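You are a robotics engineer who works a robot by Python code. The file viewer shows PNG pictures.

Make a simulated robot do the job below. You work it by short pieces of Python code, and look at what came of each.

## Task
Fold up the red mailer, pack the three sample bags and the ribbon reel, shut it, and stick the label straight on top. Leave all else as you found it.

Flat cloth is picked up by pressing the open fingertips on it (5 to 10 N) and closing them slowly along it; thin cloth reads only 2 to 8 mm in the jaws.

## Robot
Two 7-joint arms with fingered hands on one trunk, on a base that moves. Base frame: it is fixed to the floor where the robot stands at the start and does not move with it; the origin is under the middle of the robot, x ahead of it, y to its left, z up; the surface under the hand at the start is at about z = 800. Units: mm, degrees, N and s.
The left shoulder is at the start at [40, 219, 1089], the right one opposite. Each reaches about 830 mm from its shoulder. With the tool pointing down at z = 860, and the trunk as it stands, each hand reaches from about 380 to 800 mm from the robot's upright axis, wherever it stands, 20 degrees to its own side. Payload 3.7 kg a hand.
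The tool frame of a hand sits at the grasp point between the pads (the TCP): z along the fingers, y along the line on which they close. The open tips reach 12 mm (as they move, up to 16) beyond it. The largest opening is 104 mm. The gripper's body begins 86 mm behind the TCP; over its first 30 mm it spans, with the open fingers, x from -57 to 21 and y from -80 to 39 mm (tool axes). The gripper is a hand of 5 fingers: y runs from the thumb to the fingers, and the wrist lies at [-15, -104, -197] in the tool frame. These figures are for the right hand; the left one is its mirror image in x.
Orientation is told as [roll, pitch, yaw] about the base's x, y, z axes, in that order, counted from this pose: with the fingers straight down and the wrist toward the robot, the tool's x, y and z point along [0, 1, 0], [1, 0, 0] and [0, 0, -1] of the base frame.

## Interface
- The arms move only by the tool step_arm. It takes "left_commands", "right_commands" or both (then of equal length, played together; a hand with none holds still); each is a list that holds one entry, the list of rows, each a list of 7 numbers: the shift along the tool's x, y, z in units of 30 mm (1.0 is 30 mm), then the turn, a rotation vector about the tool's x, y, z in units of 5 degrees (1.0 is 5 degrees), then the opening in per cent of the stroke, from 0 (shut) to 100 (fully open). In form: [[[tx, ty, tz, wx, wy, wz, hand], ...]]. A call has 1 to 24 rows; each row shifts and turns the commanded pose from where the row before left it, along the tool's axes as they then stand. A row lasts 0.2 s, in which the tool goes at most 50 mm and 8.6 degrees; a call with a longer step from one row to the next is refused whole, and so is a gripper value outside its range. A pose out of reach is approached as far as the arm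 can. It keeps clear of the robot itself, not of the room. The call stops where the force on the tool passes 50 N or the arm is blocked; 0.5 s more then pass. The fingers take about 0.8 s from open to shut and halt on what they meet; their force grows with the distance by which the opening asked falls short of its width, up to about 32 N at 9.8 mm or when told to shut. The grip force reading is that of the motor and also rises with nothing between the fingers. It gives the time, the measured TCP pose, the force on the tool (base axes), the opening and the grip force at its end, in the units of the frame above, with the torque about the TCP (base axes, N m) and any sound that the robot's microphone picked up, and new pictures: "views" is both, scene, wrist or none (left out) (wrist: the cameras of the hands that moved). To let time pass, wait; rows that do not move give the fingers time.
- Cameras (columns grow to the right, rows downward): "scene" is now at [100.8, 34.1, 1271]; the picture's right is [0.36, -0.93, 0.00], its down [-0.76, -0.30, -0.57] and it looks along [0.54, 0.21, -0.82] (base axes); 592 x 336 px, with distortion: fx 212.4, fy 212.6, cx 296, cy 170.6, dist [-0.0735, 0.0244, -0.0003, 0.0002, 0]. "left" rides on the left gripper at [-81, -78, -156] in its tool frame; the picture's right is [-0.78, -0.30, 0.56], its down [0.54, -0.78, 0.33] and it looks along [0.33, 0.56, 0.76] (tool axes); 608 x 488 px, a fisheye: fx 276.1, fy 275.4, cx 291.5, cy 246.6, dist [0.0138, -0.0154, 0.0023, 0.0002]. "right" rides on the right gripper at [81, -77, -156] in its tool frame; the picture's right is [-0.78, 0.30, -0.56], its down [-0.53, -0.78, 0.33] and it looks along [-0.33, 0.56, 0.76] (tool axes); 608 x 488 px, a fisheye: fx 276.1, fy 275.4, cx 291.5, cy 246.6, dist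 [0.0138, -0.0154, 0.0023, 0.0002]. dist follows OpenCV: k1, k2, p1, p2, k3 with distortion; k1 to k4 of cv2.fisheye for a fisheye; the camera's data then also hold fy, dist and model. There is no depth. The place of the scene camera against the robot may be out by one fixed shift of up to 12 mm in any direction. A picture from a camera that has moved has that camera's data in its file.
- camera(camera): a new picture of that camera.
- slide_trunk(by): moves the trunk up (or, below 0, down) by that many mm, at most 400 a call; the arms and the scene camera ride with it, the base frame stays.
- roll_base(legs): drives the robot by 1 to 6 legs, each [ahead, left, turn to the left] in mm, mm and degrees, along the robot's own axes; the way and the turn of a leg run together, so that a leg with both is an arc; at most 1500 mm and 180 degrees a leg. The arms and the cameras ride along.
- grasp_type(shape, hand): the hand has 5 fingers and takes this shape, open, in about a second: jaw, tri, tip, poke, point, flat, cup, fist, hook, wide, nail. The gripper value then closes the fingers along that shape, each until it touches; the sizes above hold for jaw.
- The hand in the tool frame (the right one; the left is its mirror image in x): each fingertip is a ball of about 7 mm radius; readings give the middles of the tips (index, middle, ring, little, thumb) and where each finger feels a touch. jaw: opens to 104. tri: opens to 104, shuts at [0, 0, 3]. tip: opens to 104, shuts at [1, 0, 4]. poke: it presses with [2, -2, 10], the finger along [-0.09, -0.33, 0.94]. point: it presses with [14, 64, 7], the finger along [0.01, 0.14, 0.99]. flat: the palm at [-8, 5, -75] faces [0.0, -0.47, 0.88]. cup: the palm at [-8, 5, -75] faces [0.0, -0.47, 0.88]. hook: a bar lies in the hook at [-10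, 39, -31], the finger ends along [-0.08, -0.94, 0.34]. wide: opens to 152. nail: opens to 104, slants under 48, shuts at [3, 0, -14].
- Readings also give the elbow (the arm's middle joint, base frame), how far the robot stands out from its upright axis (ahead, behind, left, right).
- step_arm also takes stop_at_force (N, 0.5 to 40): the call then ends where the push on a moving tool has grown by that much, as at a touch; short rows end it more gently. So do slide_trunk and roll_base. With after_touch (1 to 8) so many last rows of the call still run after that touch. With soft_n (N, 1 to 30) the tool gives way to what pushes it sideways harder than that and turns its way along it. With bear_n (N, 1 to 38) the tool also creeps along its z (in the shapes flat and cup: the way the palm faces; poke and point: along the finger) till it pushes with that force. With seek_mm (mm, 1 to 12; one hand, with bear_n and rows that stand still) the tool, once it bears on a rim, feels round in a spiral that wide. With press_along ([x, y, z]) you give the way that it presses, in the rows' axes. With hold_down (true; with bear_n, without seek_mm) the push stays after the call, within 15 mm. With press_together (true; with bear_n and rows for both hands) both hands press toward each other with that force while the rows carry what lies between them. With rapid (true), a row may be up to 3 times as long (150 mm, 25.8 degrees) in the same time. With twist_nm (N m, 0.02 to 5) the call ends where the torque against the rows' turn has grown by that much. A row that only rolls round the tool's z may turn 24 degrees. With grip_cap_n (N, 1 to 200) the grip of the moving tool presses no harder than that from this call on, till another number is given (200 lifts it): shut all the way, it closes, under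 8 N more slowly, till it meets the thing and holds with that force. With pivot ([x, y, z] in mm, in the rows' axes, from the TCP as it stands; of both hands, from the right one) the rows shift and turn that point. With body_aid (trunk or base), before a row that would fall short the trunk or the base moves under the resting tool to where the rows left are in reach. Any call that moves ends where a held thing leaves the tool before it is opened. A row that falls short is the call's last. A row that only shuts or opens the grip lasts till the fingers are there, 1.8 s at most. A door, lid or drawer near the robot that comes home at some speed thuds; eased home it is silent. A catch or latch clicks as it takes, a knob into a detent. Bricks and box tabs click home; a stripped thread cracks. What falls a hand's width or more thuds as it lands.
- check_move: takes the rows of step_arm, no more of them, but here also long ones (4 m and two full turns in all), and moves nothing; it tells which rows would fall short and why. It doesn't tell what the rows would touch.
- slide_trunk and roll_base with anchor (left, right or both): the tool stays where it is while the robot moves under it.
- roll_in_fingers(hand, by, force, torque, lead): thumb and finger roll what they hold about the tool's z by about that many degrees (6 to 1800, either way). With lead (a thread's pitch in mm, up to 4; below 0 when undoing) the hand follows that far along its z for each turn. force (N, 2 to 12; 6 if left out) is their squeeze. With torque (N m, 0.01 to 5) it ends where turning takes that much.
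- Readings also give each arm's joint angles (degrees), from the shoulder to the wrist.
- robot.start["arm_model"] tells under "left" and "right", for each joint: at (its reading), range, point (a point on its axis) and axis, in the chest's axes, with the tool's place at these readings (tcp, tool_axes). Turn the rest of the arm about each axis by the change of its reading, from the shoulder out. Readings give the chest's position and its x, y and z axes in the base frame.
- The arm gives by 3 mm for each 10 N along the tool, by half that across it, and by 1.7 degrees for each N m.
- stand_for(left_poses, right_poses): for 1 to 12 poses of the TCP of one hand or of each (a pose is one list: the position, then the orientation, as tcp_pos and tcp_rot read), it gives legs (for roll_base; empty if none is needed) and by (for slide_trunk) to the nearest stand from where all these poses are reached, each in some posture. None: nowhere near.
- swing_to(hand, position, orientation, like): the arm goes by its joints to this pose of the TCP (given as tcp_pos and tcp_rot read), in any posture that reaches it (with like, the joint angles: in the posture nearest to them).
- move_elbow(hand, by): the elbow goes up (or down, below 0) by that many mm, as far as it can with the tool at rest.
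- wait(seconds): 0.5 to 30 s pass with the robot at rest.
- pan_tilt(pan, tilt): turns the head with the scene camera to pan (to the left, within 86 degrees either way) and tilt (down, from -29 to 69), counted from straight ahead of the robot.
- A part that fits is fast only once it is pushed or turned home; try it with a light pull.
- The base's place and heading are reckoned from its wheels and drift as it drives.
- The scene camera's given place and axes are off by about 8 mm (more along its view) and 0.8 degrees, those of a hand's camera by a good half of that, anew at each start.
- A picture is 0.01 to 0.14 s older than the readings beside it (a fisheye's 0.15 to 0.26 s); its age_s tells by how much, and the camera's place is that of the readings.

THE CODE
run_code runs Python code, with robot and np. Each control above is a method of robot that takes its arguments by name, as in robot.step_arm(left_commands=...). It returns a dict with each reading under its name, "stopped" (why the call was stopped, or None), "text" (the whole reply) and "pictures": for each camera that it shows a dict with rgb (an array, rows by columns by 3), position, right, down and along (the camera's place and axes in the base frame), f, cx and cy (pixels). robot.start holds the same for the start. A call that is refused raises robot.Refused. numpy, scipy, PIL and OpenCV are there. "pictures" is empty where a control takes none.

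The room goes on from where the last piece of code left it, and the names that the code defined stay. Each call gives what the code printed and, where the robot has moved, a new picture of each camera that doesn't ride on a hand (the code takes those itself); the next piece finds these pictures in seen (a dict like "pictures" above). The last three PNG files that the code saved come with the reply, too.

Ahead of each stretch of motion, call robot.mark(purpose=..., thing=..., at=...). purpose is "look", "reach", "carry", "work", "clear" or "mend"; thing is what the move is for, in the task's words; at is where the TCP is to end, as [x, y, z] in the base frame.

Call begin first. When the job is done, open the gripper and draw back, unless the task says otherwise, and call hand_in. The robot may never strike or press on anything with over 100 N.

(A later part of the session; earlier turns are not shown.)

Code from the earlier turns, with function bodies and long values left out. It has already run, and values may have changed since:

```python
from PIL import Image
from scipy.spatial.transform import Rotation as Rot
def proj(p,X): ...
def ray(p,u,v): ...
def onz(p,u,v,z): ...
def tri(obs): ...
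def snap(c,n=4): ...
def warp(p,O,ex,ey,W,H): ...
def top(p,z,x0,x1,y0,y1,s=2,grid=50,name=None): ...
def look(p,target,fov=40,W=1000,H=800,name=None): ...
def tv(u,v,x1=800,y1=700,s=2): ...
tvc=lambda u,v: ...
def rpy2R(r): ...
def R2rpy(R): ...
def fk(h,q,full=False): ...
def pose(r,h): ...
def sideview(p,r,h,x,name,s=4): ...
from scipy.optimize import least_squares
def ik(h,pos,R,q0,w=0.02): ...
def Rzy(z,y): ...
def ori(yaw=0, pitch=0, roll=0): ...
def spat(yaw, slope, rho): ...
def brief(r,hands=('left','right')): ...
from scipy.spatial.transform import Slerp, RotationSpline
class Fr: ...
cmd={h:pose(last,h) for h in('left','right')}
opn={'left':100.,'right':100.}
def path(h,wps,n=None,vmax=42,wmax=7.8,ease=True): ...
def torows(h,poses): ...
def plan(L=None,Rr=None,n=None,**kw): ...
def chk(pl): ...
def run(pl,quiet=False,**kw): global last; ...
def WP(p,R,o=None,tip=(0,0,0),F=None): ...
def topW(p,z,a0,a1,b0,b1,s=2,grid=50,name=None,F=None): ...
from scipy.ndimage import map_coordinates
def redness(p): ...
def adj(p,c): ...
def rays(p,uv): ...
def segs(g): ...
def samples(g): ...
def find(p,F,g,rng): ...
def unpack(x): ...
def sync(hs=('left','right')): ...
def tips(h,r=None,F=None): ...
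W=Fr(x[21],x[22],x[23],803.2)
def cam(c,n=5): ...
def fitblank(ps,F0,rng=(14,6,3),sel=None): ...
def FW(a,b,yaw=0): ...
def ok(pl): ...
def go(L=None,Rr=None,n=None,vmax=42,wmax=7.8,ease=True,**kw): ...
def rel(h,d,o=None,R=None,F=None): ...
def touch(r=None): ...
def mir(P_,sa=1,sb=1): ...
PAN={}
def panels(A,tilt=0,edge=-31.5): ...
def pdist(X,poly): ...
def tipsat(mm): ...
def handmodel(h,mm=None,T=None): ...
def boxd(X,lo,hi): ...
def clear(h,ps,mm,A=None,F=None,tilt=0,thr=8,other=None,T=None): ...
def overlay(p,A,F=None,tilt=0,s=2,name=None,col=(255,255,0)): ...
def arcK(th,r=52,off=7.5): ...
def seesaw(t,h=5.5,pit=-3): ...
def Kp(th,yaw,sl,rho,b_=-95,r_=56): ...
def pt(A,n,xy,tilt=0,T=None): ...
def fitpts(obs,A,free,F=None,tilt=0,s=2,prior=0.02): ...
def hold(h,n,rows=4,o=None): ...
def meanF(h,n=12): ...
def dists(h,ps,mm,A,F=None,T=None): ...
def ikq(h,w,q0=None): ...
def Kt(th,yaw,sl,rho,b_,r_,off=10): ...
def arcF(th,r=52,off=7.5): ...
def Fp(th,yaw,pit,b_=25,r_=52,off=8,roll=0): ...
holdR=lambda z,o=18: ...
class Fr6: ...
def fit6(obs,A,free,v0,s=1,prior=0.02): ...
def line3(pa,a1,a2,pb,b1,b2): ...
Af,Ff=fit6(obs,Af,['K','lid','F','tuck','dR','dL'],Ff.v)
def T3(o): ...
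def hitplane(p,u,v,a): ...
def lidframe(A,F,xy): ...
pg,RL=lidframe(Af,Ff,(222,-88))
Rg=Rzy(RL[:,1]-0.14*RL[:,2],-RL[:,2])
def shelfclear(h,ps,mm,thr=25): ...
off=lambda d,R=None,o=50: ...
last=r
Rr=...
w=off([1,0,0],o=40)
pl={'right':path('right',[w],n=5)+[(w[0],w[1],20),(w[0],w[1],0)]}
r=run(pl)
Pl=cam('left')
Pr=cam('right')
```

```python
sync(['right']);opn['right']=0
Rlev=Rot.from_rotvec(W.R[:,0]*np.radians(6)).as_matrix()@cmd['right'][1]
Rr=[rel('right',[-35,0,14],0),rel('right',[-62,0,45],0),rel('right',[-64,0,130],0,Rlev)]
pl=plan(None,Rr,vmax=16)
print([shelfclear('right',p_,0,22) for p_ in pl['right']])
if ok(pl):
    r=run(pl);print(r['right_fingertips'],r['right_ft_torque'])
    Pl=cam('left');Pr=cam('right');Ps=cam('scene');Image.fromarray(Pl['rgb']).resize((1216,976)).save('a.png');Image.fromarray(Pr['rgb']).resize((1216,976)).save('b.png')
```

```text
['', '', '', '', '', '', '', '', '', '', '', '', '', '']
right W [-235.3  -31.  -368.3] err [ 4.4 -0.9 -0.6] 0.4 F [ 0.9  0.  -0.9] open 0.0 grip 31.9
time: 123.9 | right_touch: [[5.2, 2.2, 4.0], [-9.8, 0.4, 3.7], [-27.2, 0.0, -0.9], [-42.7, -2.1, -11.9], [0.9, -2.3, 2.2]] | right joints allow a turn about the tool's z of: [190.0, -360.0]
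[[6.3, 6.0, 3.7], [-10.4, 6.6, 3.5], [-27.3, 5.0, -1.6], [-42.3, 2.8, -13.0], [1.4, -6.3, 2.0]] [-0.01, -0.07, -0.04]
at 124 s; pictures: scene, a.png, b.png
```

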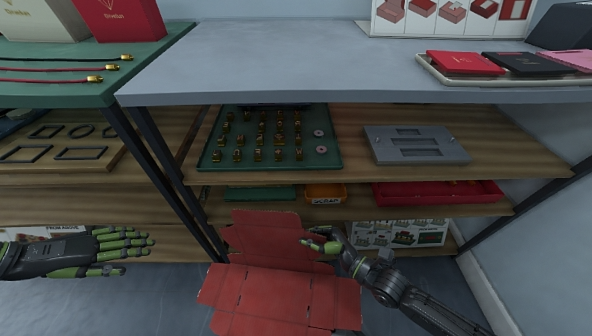

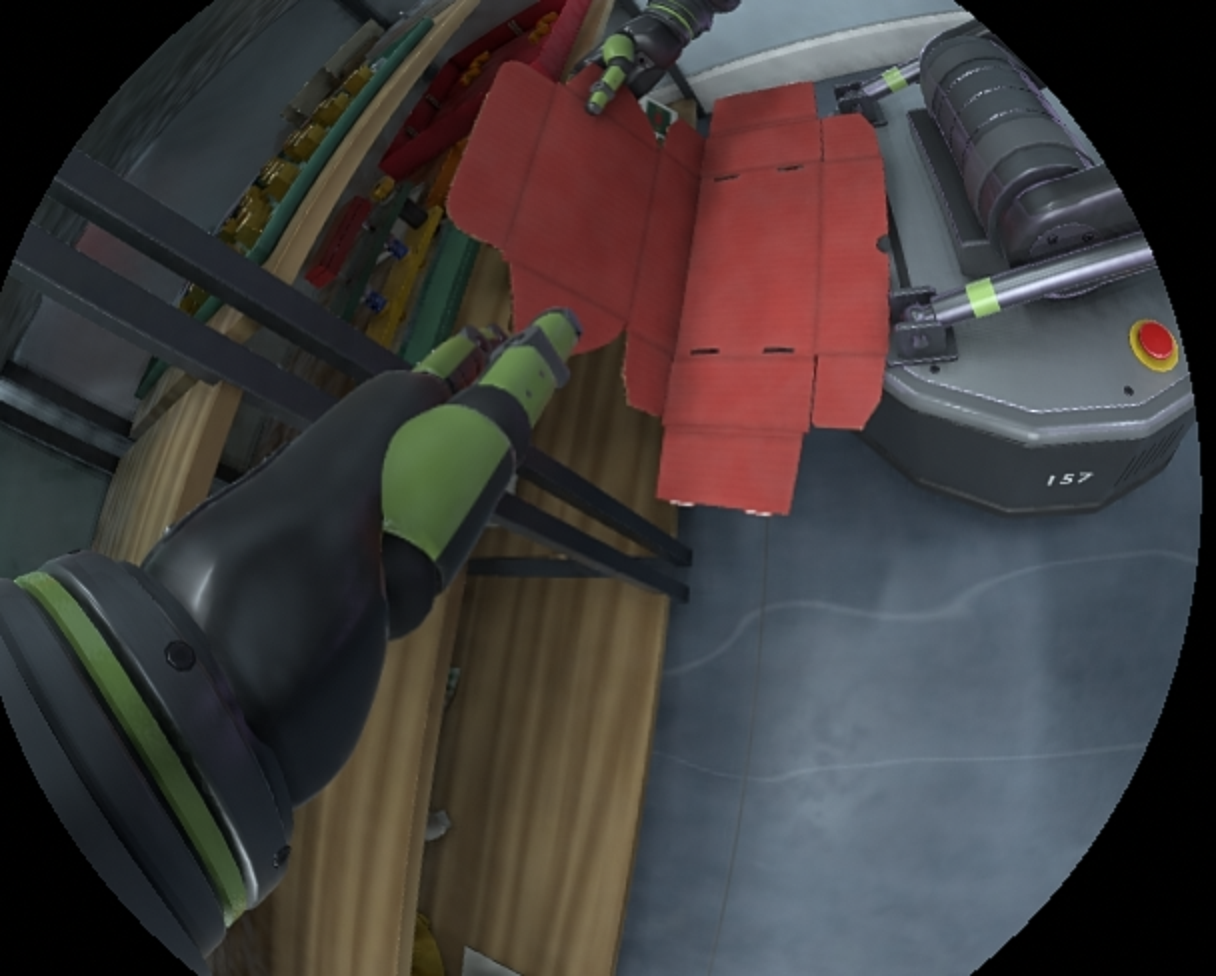

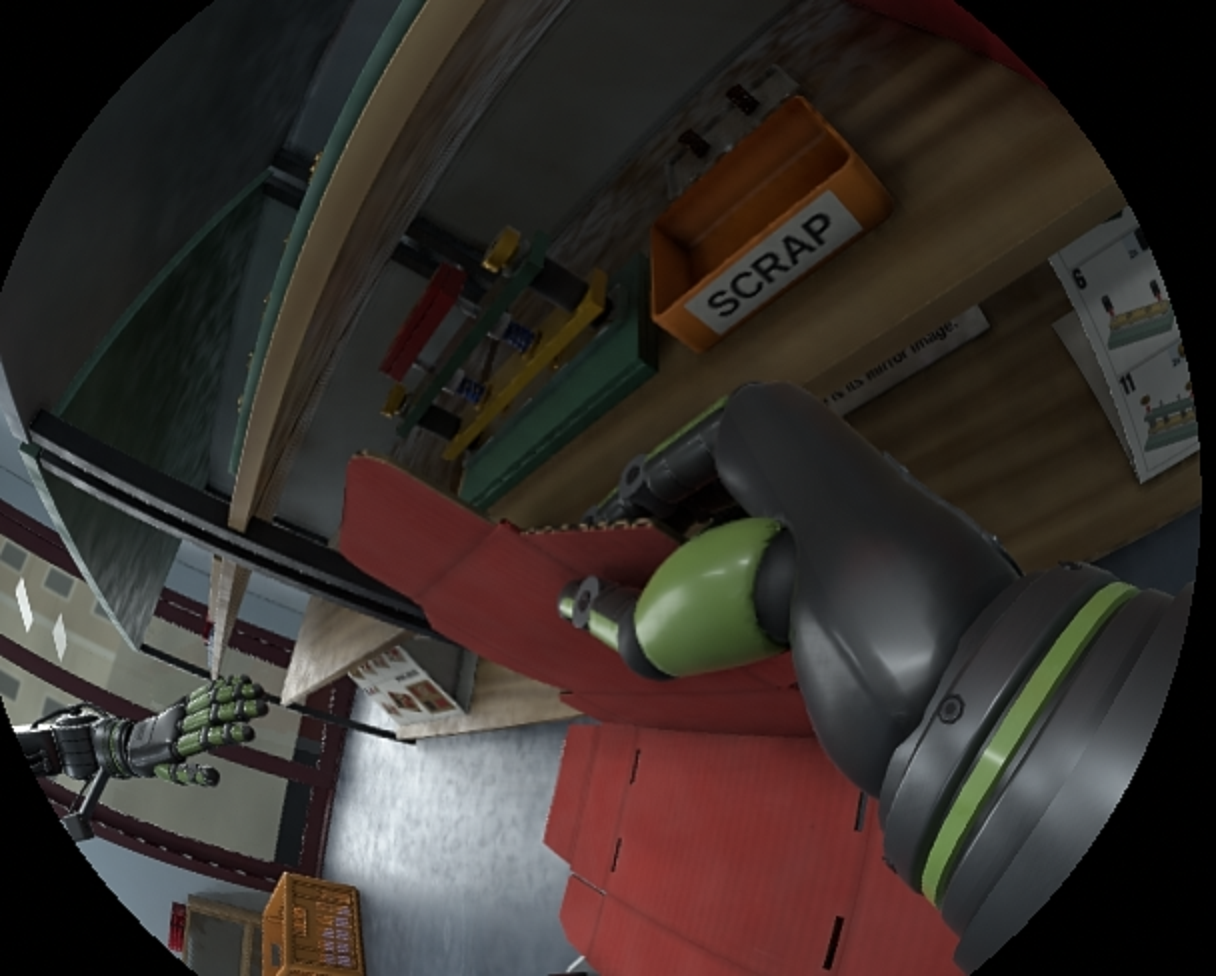

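```python
obs=[(Pl,'iL',(-61,239),789,514),(Pl,'iL',(61,239),657,498),(Pl,'iR',(61,-239),714,99),(Pl,'iR',(-61,-239),813,83),(Pl,'base',(35,101.5),705,351),(Pl,'base',(-35,101.5),778,350),(Pl,'base',(35,-101.5),726,178),(Pl,'base',(-35,-101.5),790,168),(Pl,'lid',(259,-97.5),558,81),(Pl,'lid',(259,97.5),501,257),(Pl,'tuck',(313,-84),508,63),(Pl,'tuck',(313,84),449,212),(Pl,'eFR',(-111.5,-167),862,115),(Pl,'eFL',(-111.5,167),865,427),(Pl,'eKL',(111.5,167),630,405),(Pl,'lid',(131,97.5),626,331),
(Pr,'base',(35,101.5),635,766),(Pr,'base',(-35,101.5),616,854),(Pr,'base',(-35,-101.5),834,942),(Pr,'lid',(259,-97.5),504,522),(Pr,'dR',(233,-152),655,521),(Pr,'iL',(-61,239),543,841),(Pr,'iL',(61,239),570,728),(Pr,'tuck',(313,-84),358,455),(Pr,'lid',(259,97.5),420,603)]
Ah,Fh=fit6(obs,{'K':70,'lid':0},['K','lid','F','tuck','dR','oL','oR'],[-330,30,-520,0,0,0],s=2)
for n,poly in panels(Ah)[0].items():
    if n in('tuck','F','base','iR','iL'): print(n,np.round(W.inv(Fh.p(poly))+[0,0,803]).astype(int).tolist())
```

```text
[-325.6   46.7 -529.7  -10.     0.8  -10.8   76.8    0.9   -3.7    3.5
    1.2   -0.6   -1.9] ['K', 'lid', 'F', 'tuck', 'dR', 'oL', 'oR'] res [0.3 0.4 1.4 1.2 0.5 0.2 0.3 0.7 1.7 1.7 2.  2.2 1.3 2.  0.6 4.  1.8 1.9
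 1.2 0.2 1.7 2.1 0.9 1.  2.4]
base [[-411, -46, 292], [-280, -71, 290], [-241, 139, 253], [-371, 164, 255]]
F [[-410, -43, 292], [-472, -32, 289], [-434, 172, 252], [-372, 161, 255]]
tuck [[-227, -32, 472], [-219, -26, 512], [-216, -19, 522], [-212, -6, 524], [-186, 137, 498], [-184, 149, 491], [-185, 154, 480], [-193, 148, 440]]
iL [[-356, 230, 242], [-231, 206, 240], [-222, 266, 229], [-342, 289, 230]]
iR [[-421, -114, 302], [-295, -138, 300], [-309, -197, 309], [-429, -174, 311]]
at 124 s; pictures: none, as the robot has not moved
```

```python
rel_h=lambda F,h='right':(pose(last,h)[1].T@(F.o-pose(last,h)[0]),pose(last,h)[1].T@F.R)
G=rel_h(Fh)
def heldF(G,ps=None,h='right'):
    p,R=ps[:2] if ps else pose(last,h);o=p+R@G[0];RR=R@G[1]
    return Fr6(np.r_[W.inv(o),Rot.from_matrix(W.R.T@RR).as_euler('xyz',degrees=True)])
r=robot.slide_trunk(by=150);last=r;brief(r,['right']);print(r['right_ft_torque']);sync()
Pl=cam('left');Pr=cam('right');overlay(Pl,Ah,heldF(G),name='a.png');overlay(Pr,Ah,heldF(G),name='b.png');
```

```text
t 126.3 stopped None
  right pos [203.8, 441.1, 584.3] rot [87.4, 10.4, -1.1] F [0.5, 0.0, -0.4] open 0.0 grip 32.0
[-0.05, 0.0, -0.02]
at 126 s; pictures: scene, a.png, b.png
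```

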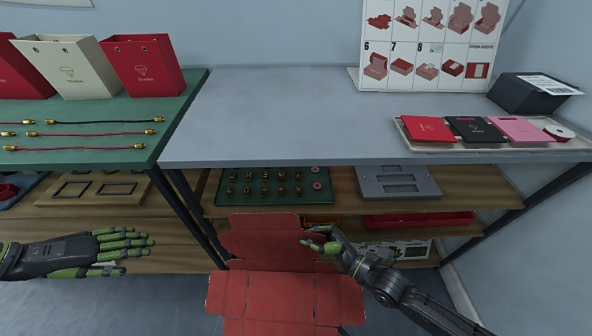

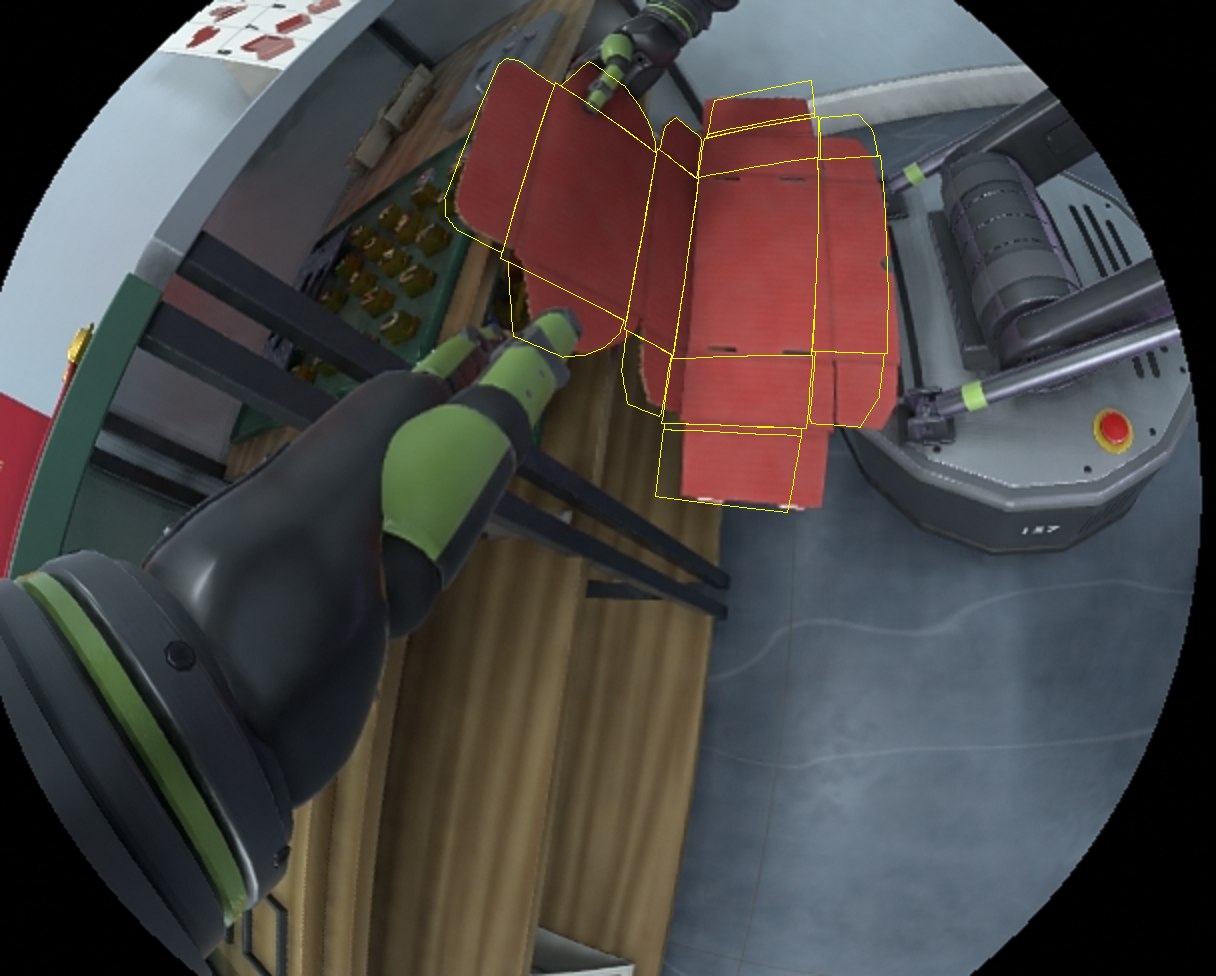

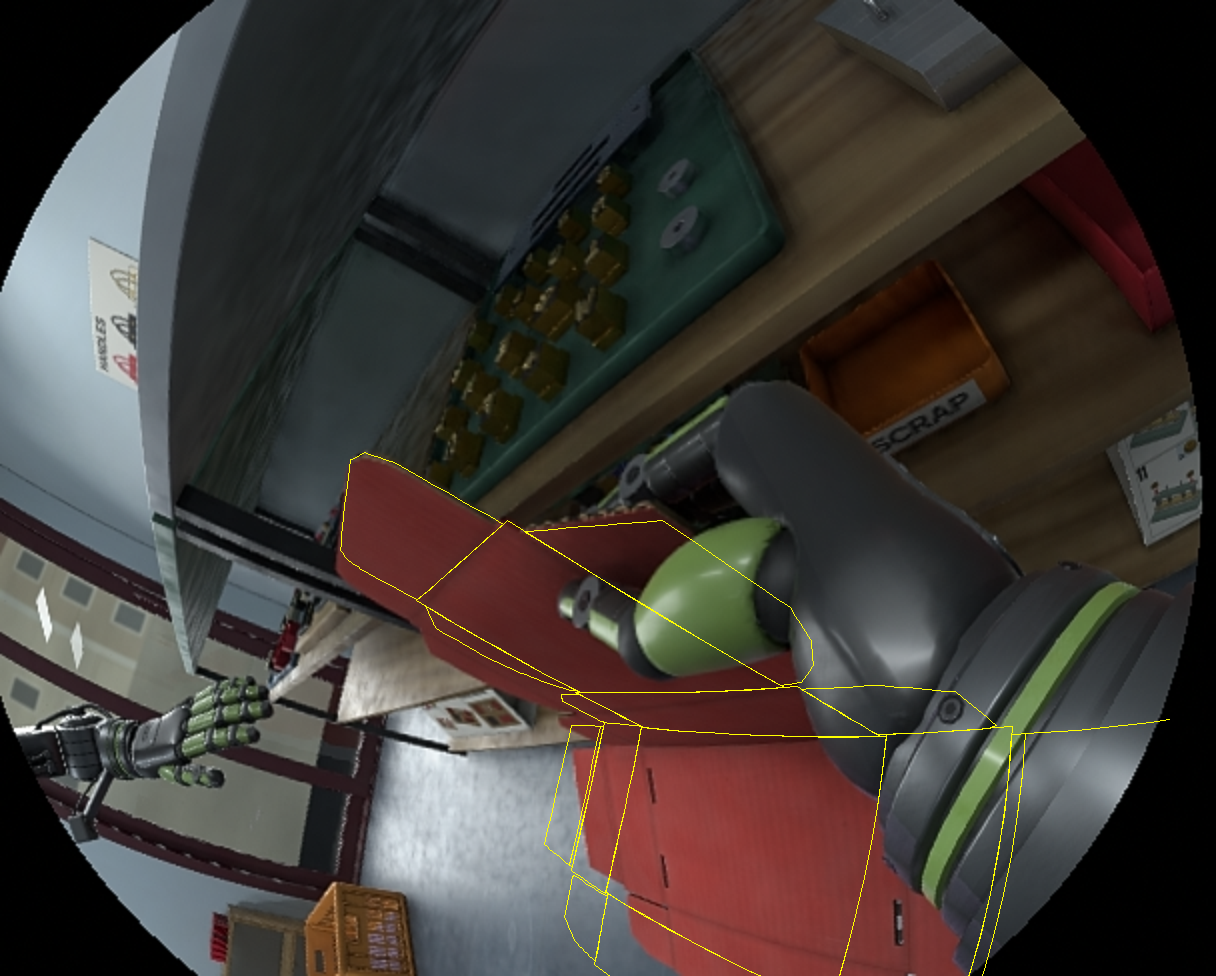

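```python
r=robot.slide_trunk(by=300);last=r;brief(r,['right']);sync()
Pl=cam('left');Pr=cam('right');Image.fromarray(Pl['rgb']).resize((1216,976),Image.BICUBIC).save('a.png');Image.fromarray(Pr['rgb']).resize((1216,976),Image.BICUBIC).save('b.png')
```

```text
t 130.6 stopped None
  right pos [204.3, 442.5, 884.4] rot [87.4, 10.5, -1.1] F [-0.2, 0.2, -0.5] open 0.0 grip 31.6
at 131 s; pictures: scene, a.png, b.png
```

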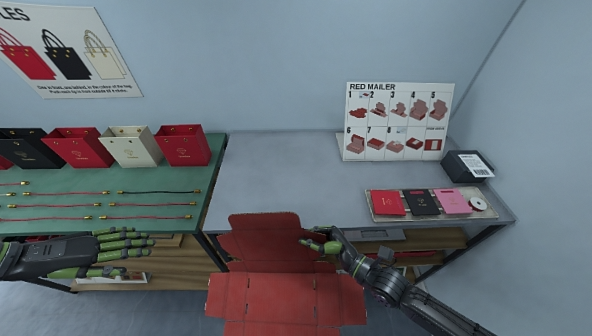

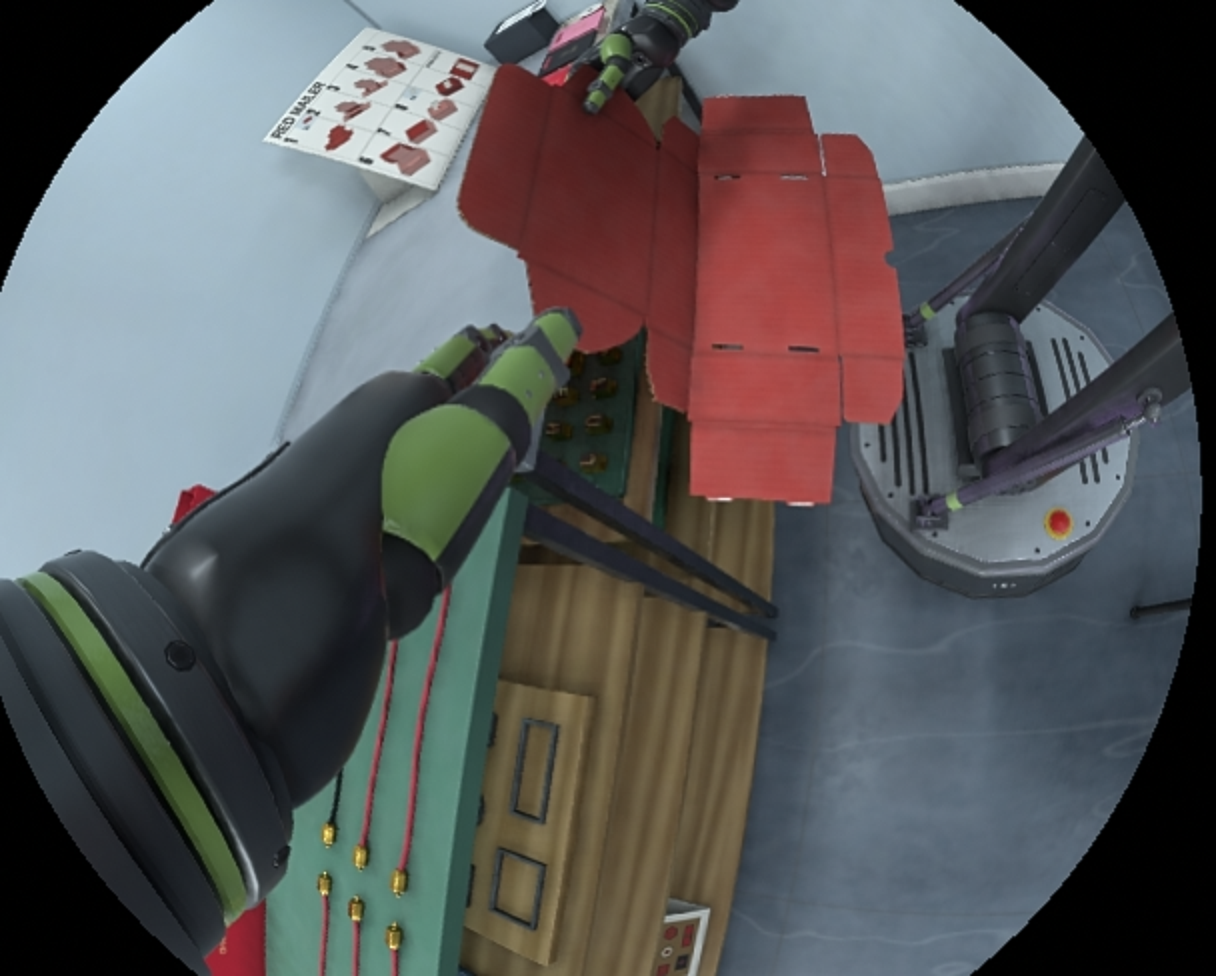

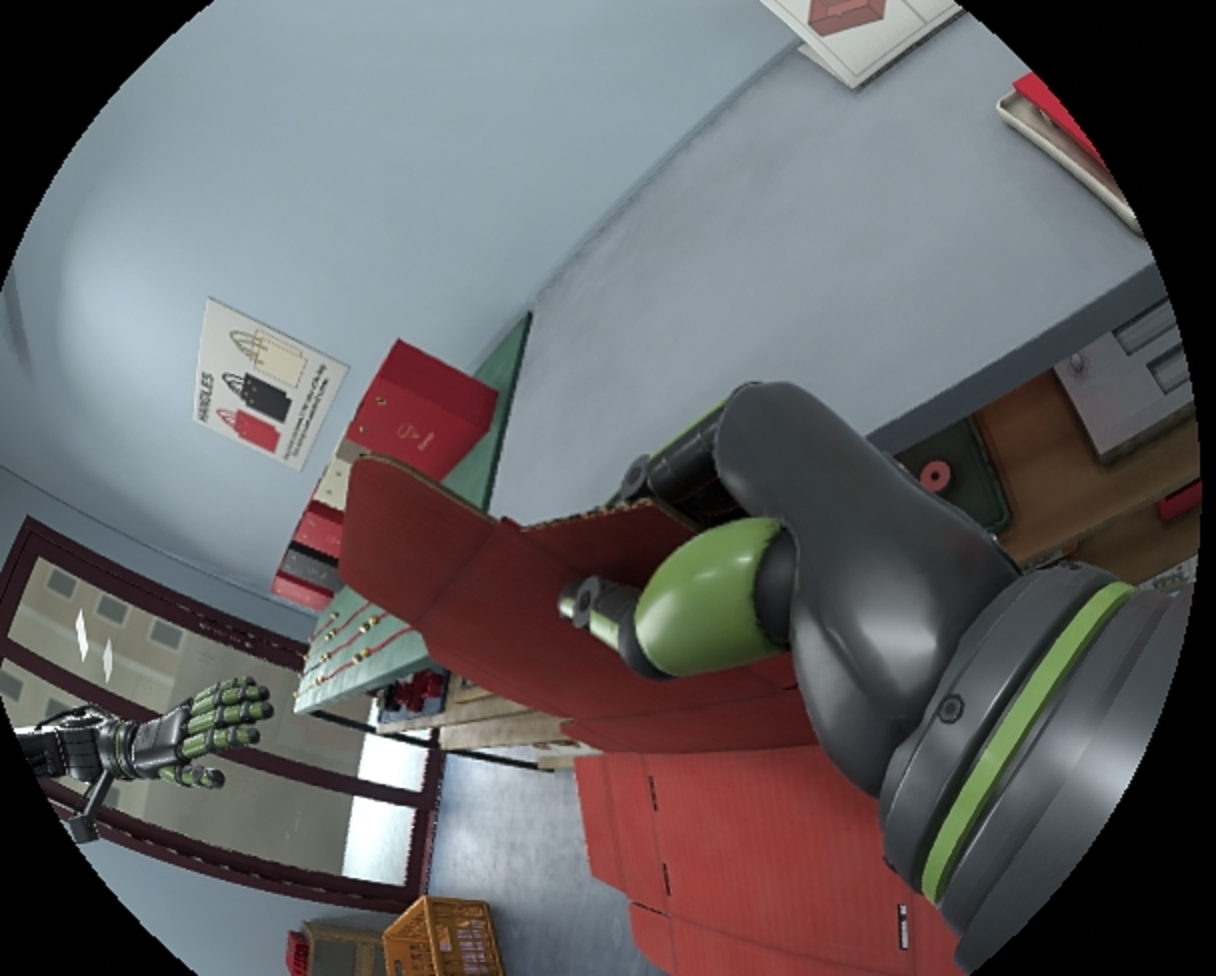

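```python
obs=[(Pl,'iL',(-61,239),831,502),(Pl,'iL',(61,239),691,495),(Pl,'iR',(61,-239),704,97),(Pl,'iR',(-61,-239),806,96),(Pl,'base',(35,101.5),728,347),(Pl,'base',(-35,101.5),803,349),(Pl,'base',(35,-101.5),726,177),(Pl,'base',(-35,-101.5),793,177),(Pl,'lid',(259,-97.5),561,85),(Pl,'lid',(259,97.5),518,257),(Pl,'tuck',(313,-84),506,65),(Pl,'tuck',(313,84),460,213),(Pl,'eFR',(-111.5,-167),860,135),(Pl,'eFL',(-111.5,167),889,423),(Pl,'eKL',(111.5,167),654,399),(Pl,'lid',(131,97.5),644,328),
(Pr,'base',(35,101.5),654,793),(Pr,'base',(-35,101.5),666,879),(Pr,'base',(-35,-101.5),902,927),(Pr,'lid',(259,-97.5),504,519),(Pr,'dR',(233,-152),648,502),(Pr,'iL',(-61,239),591,874),(Pr,'iL',(61,239),574,759),(Pr,'tuck',(313,-84),360,456),(Pr,'lid',(259,97.5),420,630)]
Ah,Fh=fit6(obs,Ah,['K','lid','F','tuck','dR','oL','oR'],heldF(G).v,s=2)
G=rel_h(Fh)
# lid frame in the hand
pL,RLh=lidframe(Ah,Fh,(222,-88));ph,Rh=pose(last,'right');GL=(Rh.T@(pL-ph),Rh.T@RLh)
def handfor(K,lid,F):
    p,R=lidframe({'K':K,'lid':lid},F,(222,-88));Rt=R@GL[1].T;return (p-Rt@GL[0],Rt,0)
B=FW(-124,0,0)
wend=handfor(73,-2,B)
def lowest(ps):
    F=heldF(G,ps);X=np.concatenate([a+np.linspace(0,1,8)[:,None]*(b-a) for poly in panels(Ah)[0].values() for a,b in zip(poly,np.roll(poly,-1,0))]);X=W.inv(F.p(X))
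    return round(boxd(X,[-162.5,-800,-25],[340,270,-2.5]).min()),round(boxd(X,[-185,283,-10],[340,1400,20]).min()),round(boxd(X,[-152,-730,-2],[-20,-262,28]).min()),round(X[:,0].min())
print(np.round(W.inv(wend[0])),R2rpy(wend[1]),R2rpy(Rh))
up=lambda d:(wend[0]+W.R@np.array(d,float),wend[1],0)
c=W.inv(cmd['right'][0]);e=W.inv(wend[0])
Rm=Slerp([0,1],Rot.from_matrix([cmd['right'][1],wend[1]]))(0.5).as_matrix()
Rr=[(W.p([c[0]-4,c[1]-12,c[2]+85]),Rm,0),up([-222-e[0],12,45]),up([-70,4,62]),up([0,0,42]),up([0,0,22])]
pl=plan(None,Rr,vmax=24,wmax=4)
print([lowest(p_) for p_ in pl['right']]);print(ok(pl))
```

```text
[-3.330e+02  3.240e+01 -1.026e+02 -1.170e+01 -1.720e+01 -1.900e+00
  5.540e+01  2.800e+00  3.600e+00  2.200e+00  2.500e+00 -2.000e-01
 -4.000e-01] ['K', 'lid', 'F', 'tuck', 'dR', 'oL', 'oR'] res [0.4 0.5 0.8 0.9 0.4 0.3 0.8 0.1 4.  1.4 2.3 1.2 2.2 0.2 1.1 4.6 0.9 1.
 1.1 0.6 3.2 1.2 0.5 1.  3.2]
[-11. -87. 148.] [98.82011856 15.39315239  6.39902109] [87.4 10.5 -1.1]
[(63, 88, 159, -469), (76, 97, 158, -471), (88, 96, 158, -474), (96, 92, 157, -476), (108, 95, 156, -477), (117, 99, 145, -474), (120, 102, 132, -465), (109, 91, 119, -451), (96, 77, 103, -433), (82, 65, 84, -412), (71, 56, 66, -390), (64, 54, 51, -366), (60, 52, 43, -344), (56, 50, 40, -323), (49, 48, 34, -299), (38, 44, 26, -273), (26, 44, 23, -257), (13, 44, 23, -254), (4, 44, 23, -254)]
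True
at 131 s; pictures: scene
```

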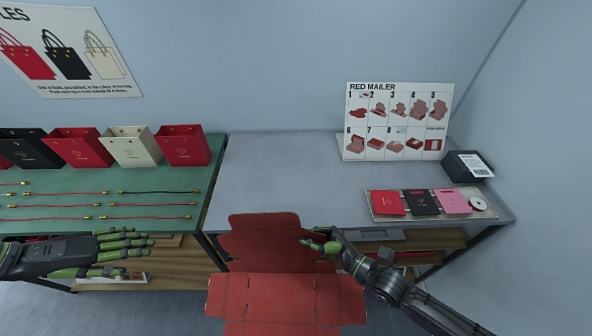

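```python
robot.mark(purpose="mend",thing="red mailer: set it back on the table",at=[float(v) for v in wend[0]])
r=run(pl)
Pl=cam('left');Pr=cam('right');overlay(Pl,Ah,heldF(G),name='a.png');overlay(Pr,Ah,heldF(G),name='b.png');print(heldF(G).v)
```

```text
right W [-12.  -88.6 171.2] err [-1.1 -1.8  1.2] 0.3 F [-0.5 -0.1 -0.1] open 0.0 grip 31.7
time: 135.5 | right_touch: [[7.6, 1.6, 3.9], [-12.0, 0.7, 3.3], [-26.0, -0.5, -2.1], [-42.2, -0.9, -13.1], [-0.7, -2.4, 2.4]] | right joints allow a turn about the tool's z of: [20.0, -60.0]
[-1.29475291e+02 -1.53962553e+00  1.09431552e+01  7.62601699e-02
 -1.24684471e+01 -3.70956438e-02]
at 136 s; pictures: scene, a.png, b.png
```

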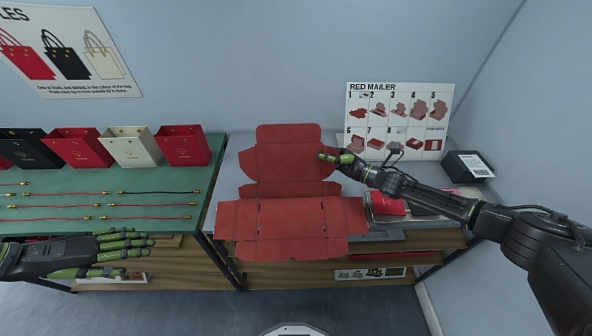

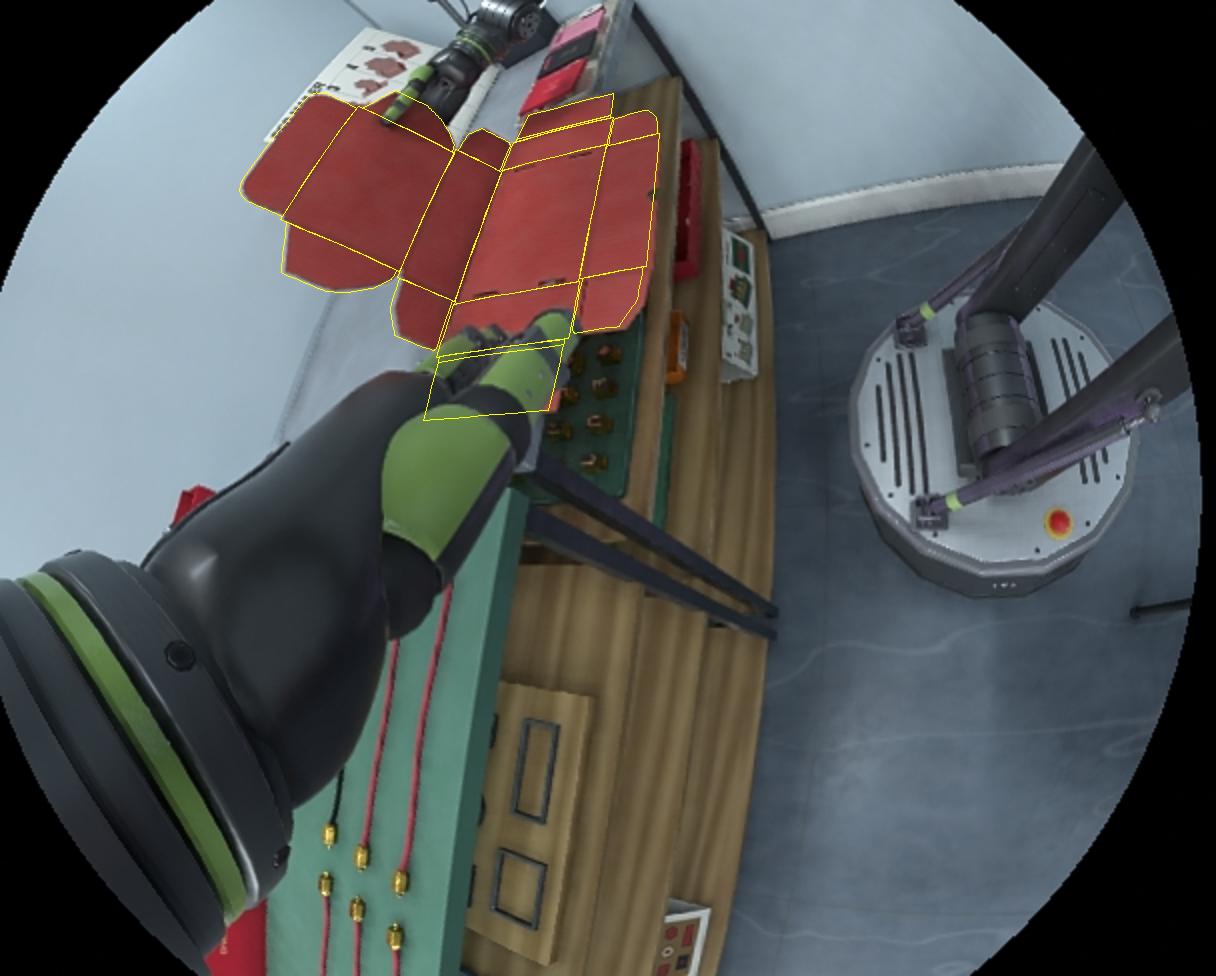

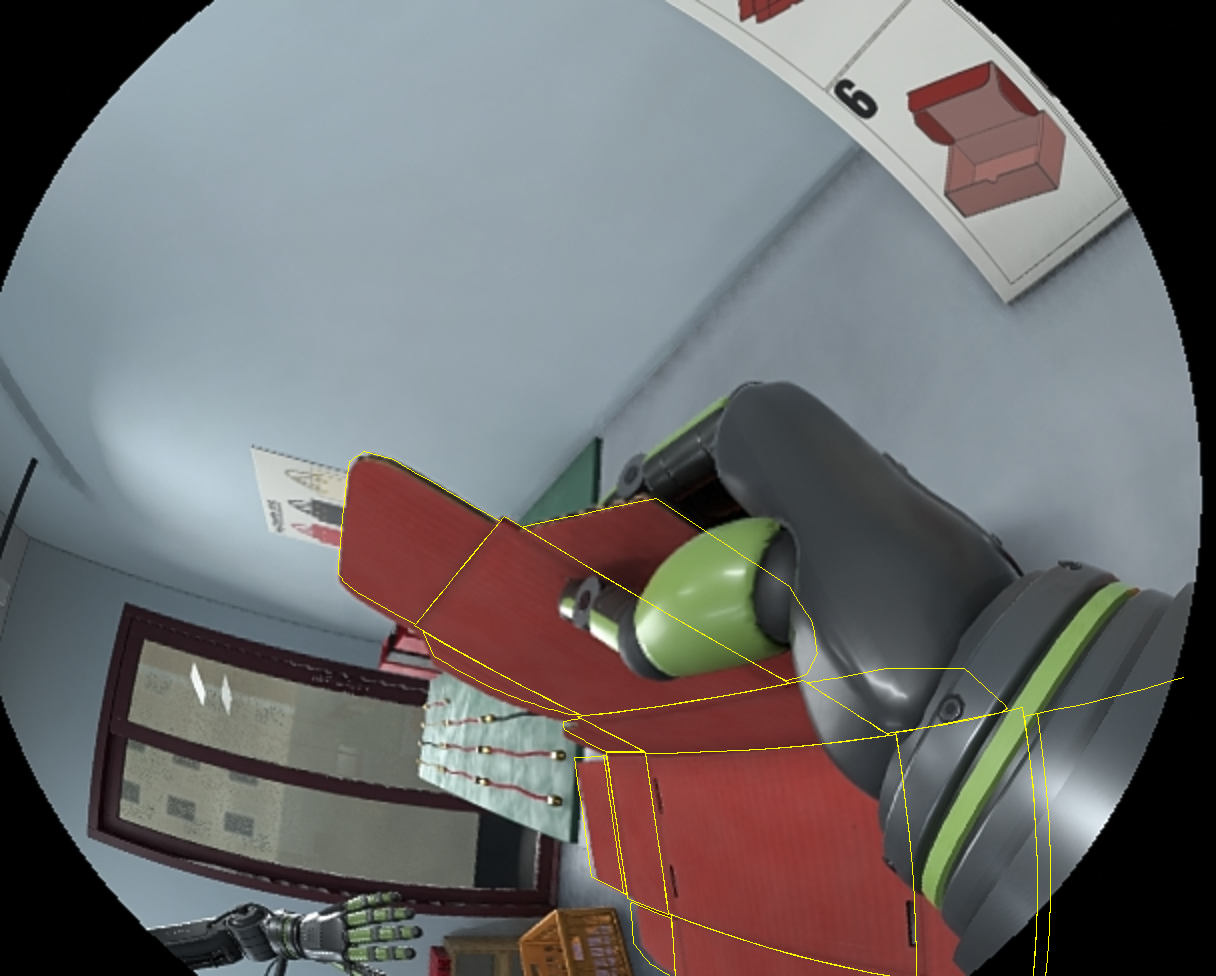

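```python
sync()
r=go(None,[(wend[0]+W.R@np.array([2,0,-0.5]),wend[1],0)],n=6)
r=robot.grasp_type(shape='jaw',hand='left');last=r;opn['left']=100;sync(['left'])
Pl=cam('left');Pr=cam('right')
overlay(Pl,{'K':73,'lid':-2},name='a.png');overlay(Pr,{'K':73,'lid':-2},name='b.png');
```

```text
right W [ -7.8 -87.5 146.1] err [ 1.1 -0.7 -1.4] 0.2 F [0.6 1.1 0. ] open 0.0 grip 32.3
time: 137.0 | right_touch: [[6.0, 1.7, 4.1], [-11.1, 0.4, 2.5], [-25.7, -1.0, -1.8], [-41.8, -3.2, -12.5], [-0.5, -1.4, 2.9]] | right joints allow a turn about the tool's z of: [20.0, -50.0]
at 138 s; pictures: scene, a.png, b.png
```

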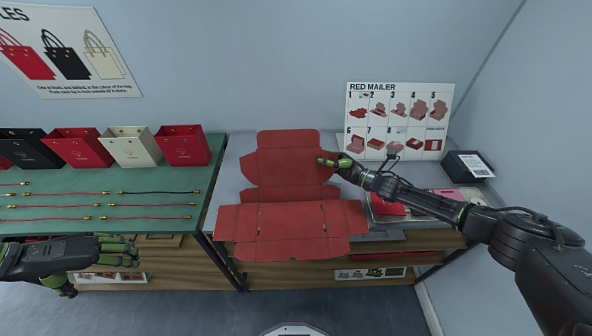

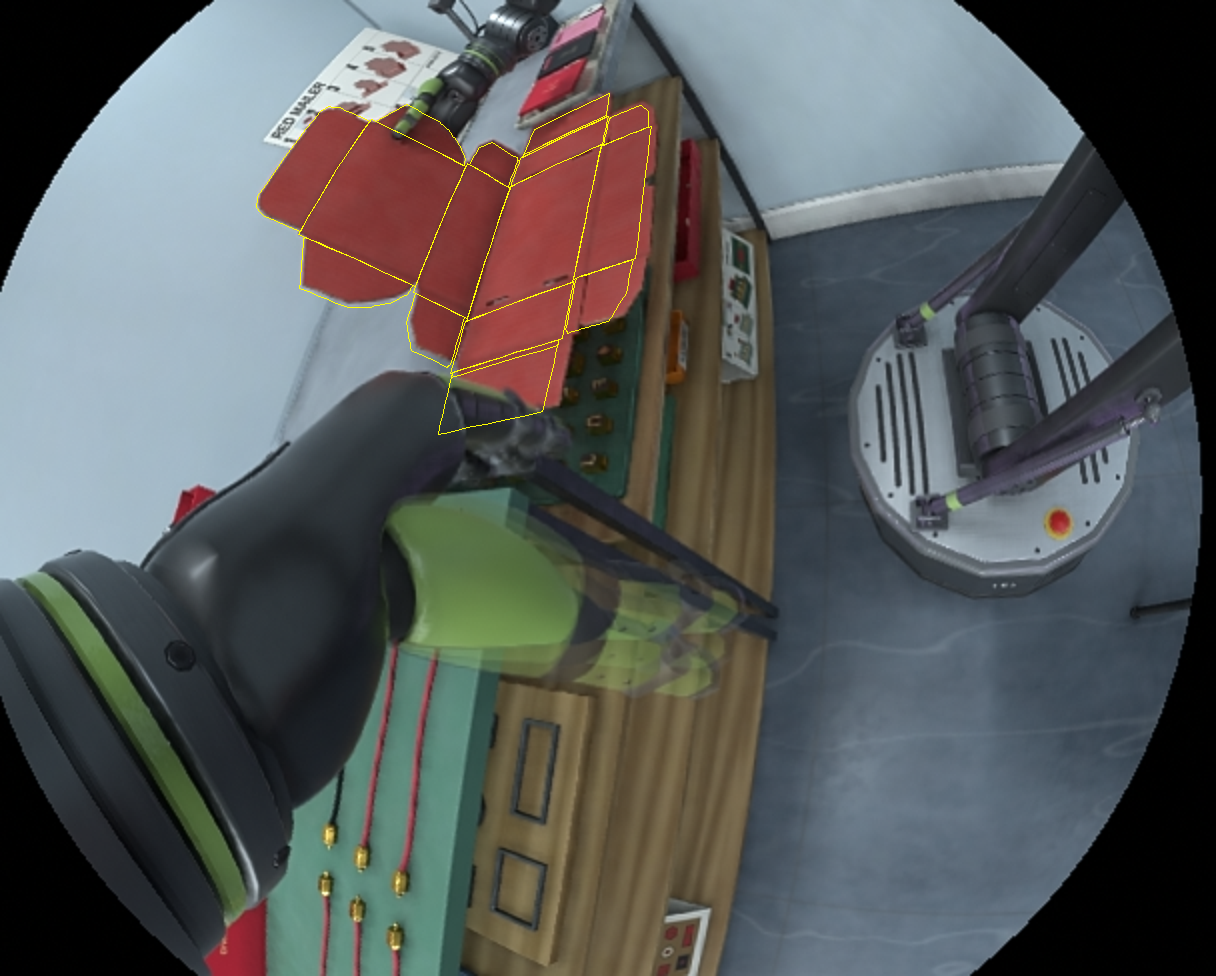

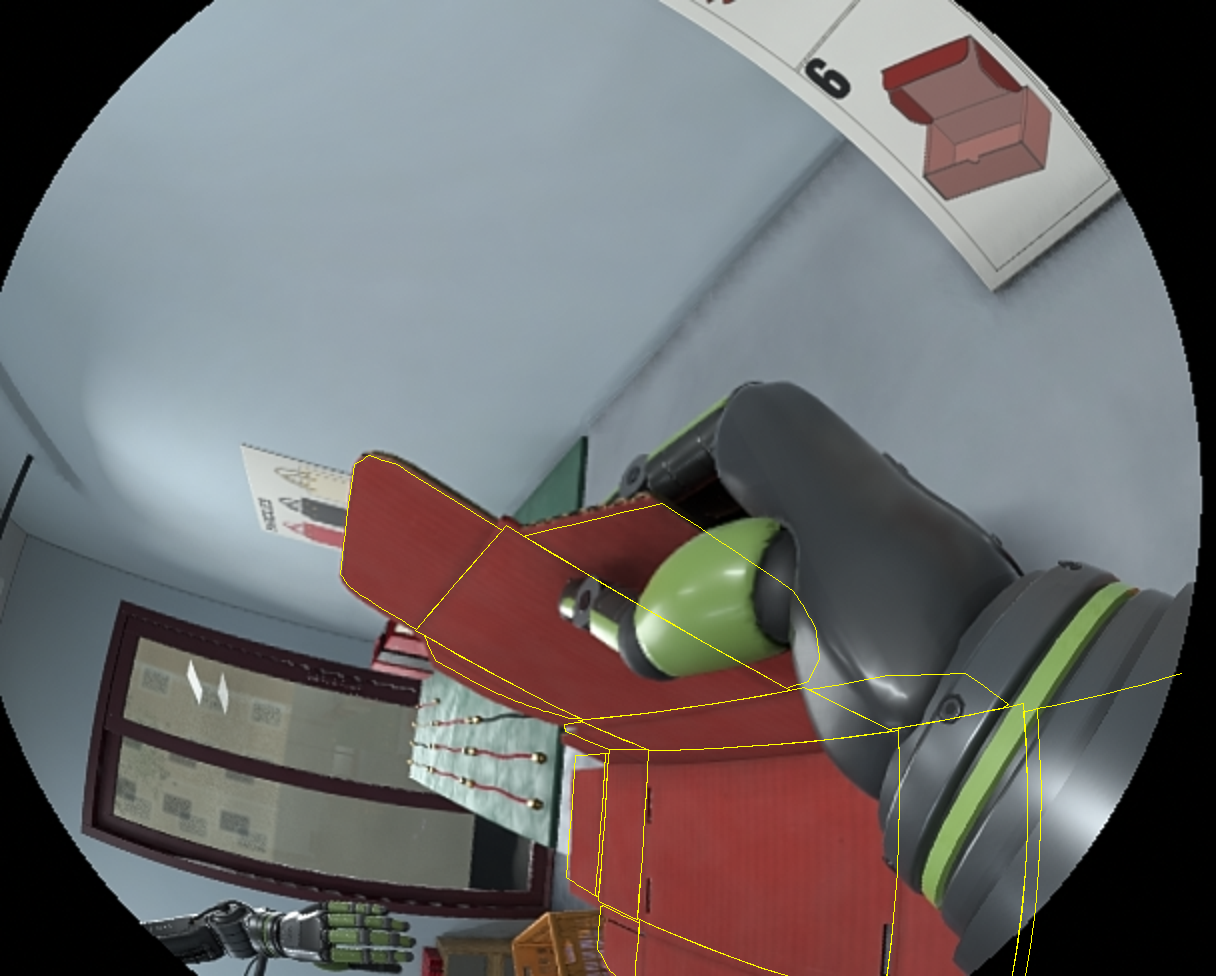

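```python
def esamples():
    S=[]
    for n,(par,hp,dr,poly) in PAN.items():
        if n in('base','K'): continue
        poly=np.array(poly,float);c=poly.mean(0)
        for a,b in zip(poly,np.roll(poly,-1,0)):
            l=np.linalg.norm(b-a)
            if l<12: continue
            m=(a+b)/2;d=(b-a)/l;nn=np.array([-d[1],d[0]]);nn*=np.sign(nn@(m-c))
            if abs((m-np.array(hp))@np.array(dr))<1 or (n=='F' and abs(m[1])>100) or n=='lid': continue
            for t in np.linspace(0.15,0.85,max(2,int(l/14))):
                q=a+(b-a)*t
                if n=='F' and abs(q[1])<16: continue
                if n[0]=='i' and abs(q[1])>238 and 20<abs(q[0])<50: continue
                S.append((n,q,nn,d))
    return S
ES=esamples()
def autofit(ps,A,free,F=None,rngs=(10,6,3,2),prior=0.05,skip=()):
    F=F or B;w=W.inv(F.o);base={'a':w[0],'b':w[1],'yaw':F.yaw-W.yaw};x0=np.array([base[k] if k in base else A.get(k,0) for k in free],float);x=x0.copy()
    E=[e for e in ES if e[0] not in skip]
    def get(x):
        d=dict(base);A2=dict(A)
        for k,v in zip(free,x): (d if k in base else A2)[k]=float(v)
        return A2,FW(d['a'],d['b'],d['yaw'])
    def P3(x,k=0):
        A2,F2=get(x);T=panels(A2)[1]
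        return F2.p(np.array([T[n][0]@np.r_[q+(nn*2 if k==1 else d*2 if k==2 else 0),-1.2]+T[n][1] for n,q,nn,d in E]))
    rds=[redness(p)/(p['rgb'].astype(float).sum(2)/3+15) for p in ps]
    for rng in rngs:
        M=[];X0,X1,X2=P3(x),P3(x,1),P3(x,2)
        for j,p in enumerate(ps):
            u0,u1,u2=proj(p,X0),proj(p,X1),proj(p,X2);t=np.arange(-rng-3,rng+3.01,.25)
            for i in range(len(E)):
                d=u2[i]-u0[i]
                if u0[i].min()<0 or np.linalg.norm(d)<0.1: continue
                d/=np.linalg.norm(d);n_=np.array([-d[1],d[0]]);s_=n_@(u1[i]-u0[i])
                if abs(s_)<0.25: continue
                n_*=np.sign(s_);uv=u0[i]+t[:,None]*n_
                if uv.min()<2 or uv[:,0].max()>p['rgb'].shape[1]-3 or uv[:,1].max()>p['rgb'].shape[0]-3: continue
                v=map_coordinates(rds[j],[uv[:,1],uv[:,0]],order=1);br=map_coordinates(p['rgb'][...,1].astype(float),[uv[:,1],uv[:,0]],order=1)
                if v[:6].mean()<0.45 or v[-6:].mean()>0.2 or br[-6:].mean()<45: continue
                k=np.argmax(v<(v[:6].mean()+v[-6:].mean())/2)
                if abs(t[k])<=rng: M.append((j,i,*uv[k],*n_))
        M=np.array(M)
        def f(x):
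            X=P3(x);U=np.array([proj(p,X) for p in ps]);u=U[M[:,0].astype(int),M[:,1].astype(int)]
            return np.r_[((u-M[:,2:4])*M[:,4:6]).sum(1),(x-x0)*prior]
        s=least_squares(f,x,loss='soft_l1',f_scale=0.7,max_nfev=15);x=s.x
    cnt={}
    for i in M[:,1].astype(int): cnt[E[i][0]]=cnt.get(E[i][0],0)+1
    print({k:round(float(v),1) for k,v in zip(free,x)},'med',round(float(np.median(np.abs(s.fun[:len(M)]))),2),cnt);return get(x)
Pl=cam('left');Pr=cam('right');Ps=cam('scene')
A,B=autofit([Pl,Pr,Ps],{'K':73,'lid':-2},['a','b','yaw','K','lid','F'],FW(-130,0,0))
```

```text
{'a': -125.2, 'b': -4.4, 'yaw': 1.8, 'K': 74.2, 'lid': -3.7, 'F': -13.4} med 0.56 {'F': 2, 'tuck': 64, 'eFL': 2, 'eKL': 11, 'oL': 1, 'dL': 35, 'eKR': 9, 'iR': 18, 'dR': 20, 'iL': 16, 'eFR': 1}
at 141 s; pictures: none, as the robot has not moved
```

```python
B=FW(-130,-3,1.5);A={'K':74,'lid':-3}
robot.mark(purpose="reach",thing="red mailer: hold the base down",at=[float(v) for v in B.p([8,42,10])])
RhL=ori(-82,-15)
L=[WP([-70,200,130],ori(-72,-10),20,F=B),WP([4,60,60],RhL,0,F=B),WP([8,42,26],RhL,0,F=B)]
pl=plan(L);print([clear('left',p_,p_[2],A,thr=14) for p_ in pl['left']])
if ok(pl):
    r=run(pl);print(r['left_fingertips'],r['left_joint angles'])
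    Pl=cam('left');Pr=cam('right');A,B=autofit([Pl,Pr],A,['a','b','yaw','K','lid'],B);overlay(Pl,A,name='a.png');overlay(Pr,A,name='b.png')
```

```text
['', '', '', '', '', '', '', '', '', '', '', '', '', '']
CHECK: left hand would fall short: row 11, 12, 13, 14 (row 11: joint 1, 2 at its end (1 is at the shoulder); short by 28.0 mm and 2.0 degrees; another posture of the arm reaches the last pose; with body_aid the robot looks for a place from which the rows are in reach)
left fingertips at the last pose, as now bent (base frame): [[319.0, 467.0, 840.0], [336.0, 470.0, 839.0], [352.0, 475.0, 843.0], [365.0, 486.0, 861.0], [295.0, 578.0, 811.0]]
at 141 s; pictures: scene
```

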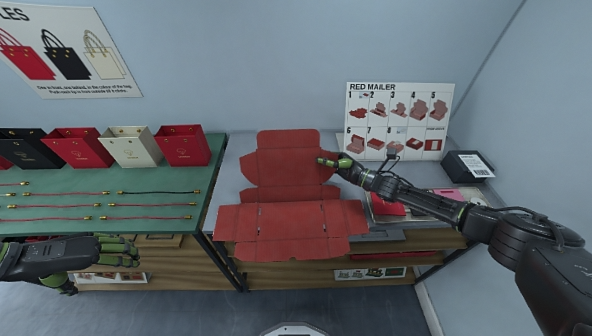

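```python
print(last['left_joint angles'],np.round(W.inv(last['left_elbow'])),last['right_joint angles'],np.round(W.inv(last['right_elbow'])))
for w in(L[0],L[1]):
    q,e,er=ikq('left',w,np.array([26,20,-30,90,50,-80,-45.]));print(np.round(q),e)
q,e,er=ikq('left',cmd['left'],np.array([20,50,-30,120,30,-80,0.]));print(np.round(q),e,np.round(fk('left',q,True)[2][3]))
```

```text
[-4.0, 123.1, -52.2, 119.1, 7.6, 30.6, 51.1] [-521.  491.  579.] [53.8, 38.3, -84.7, 67.9, 26.3, 31.2, 144.9] [-351. -406.  268.]
[  9.  34.   1. 118.  76. -89. -43.] 0.006510302378800981
[ 24.  18. -20.  91.  69. -78. -56.] 0.0015103206237277404
[ -17.   34.   49.  119.   83. -110.  -60.] 0.013319503846201682 [ -24.  405. -247.]
at 141 s; pictures: none, as the robot has not moved
```

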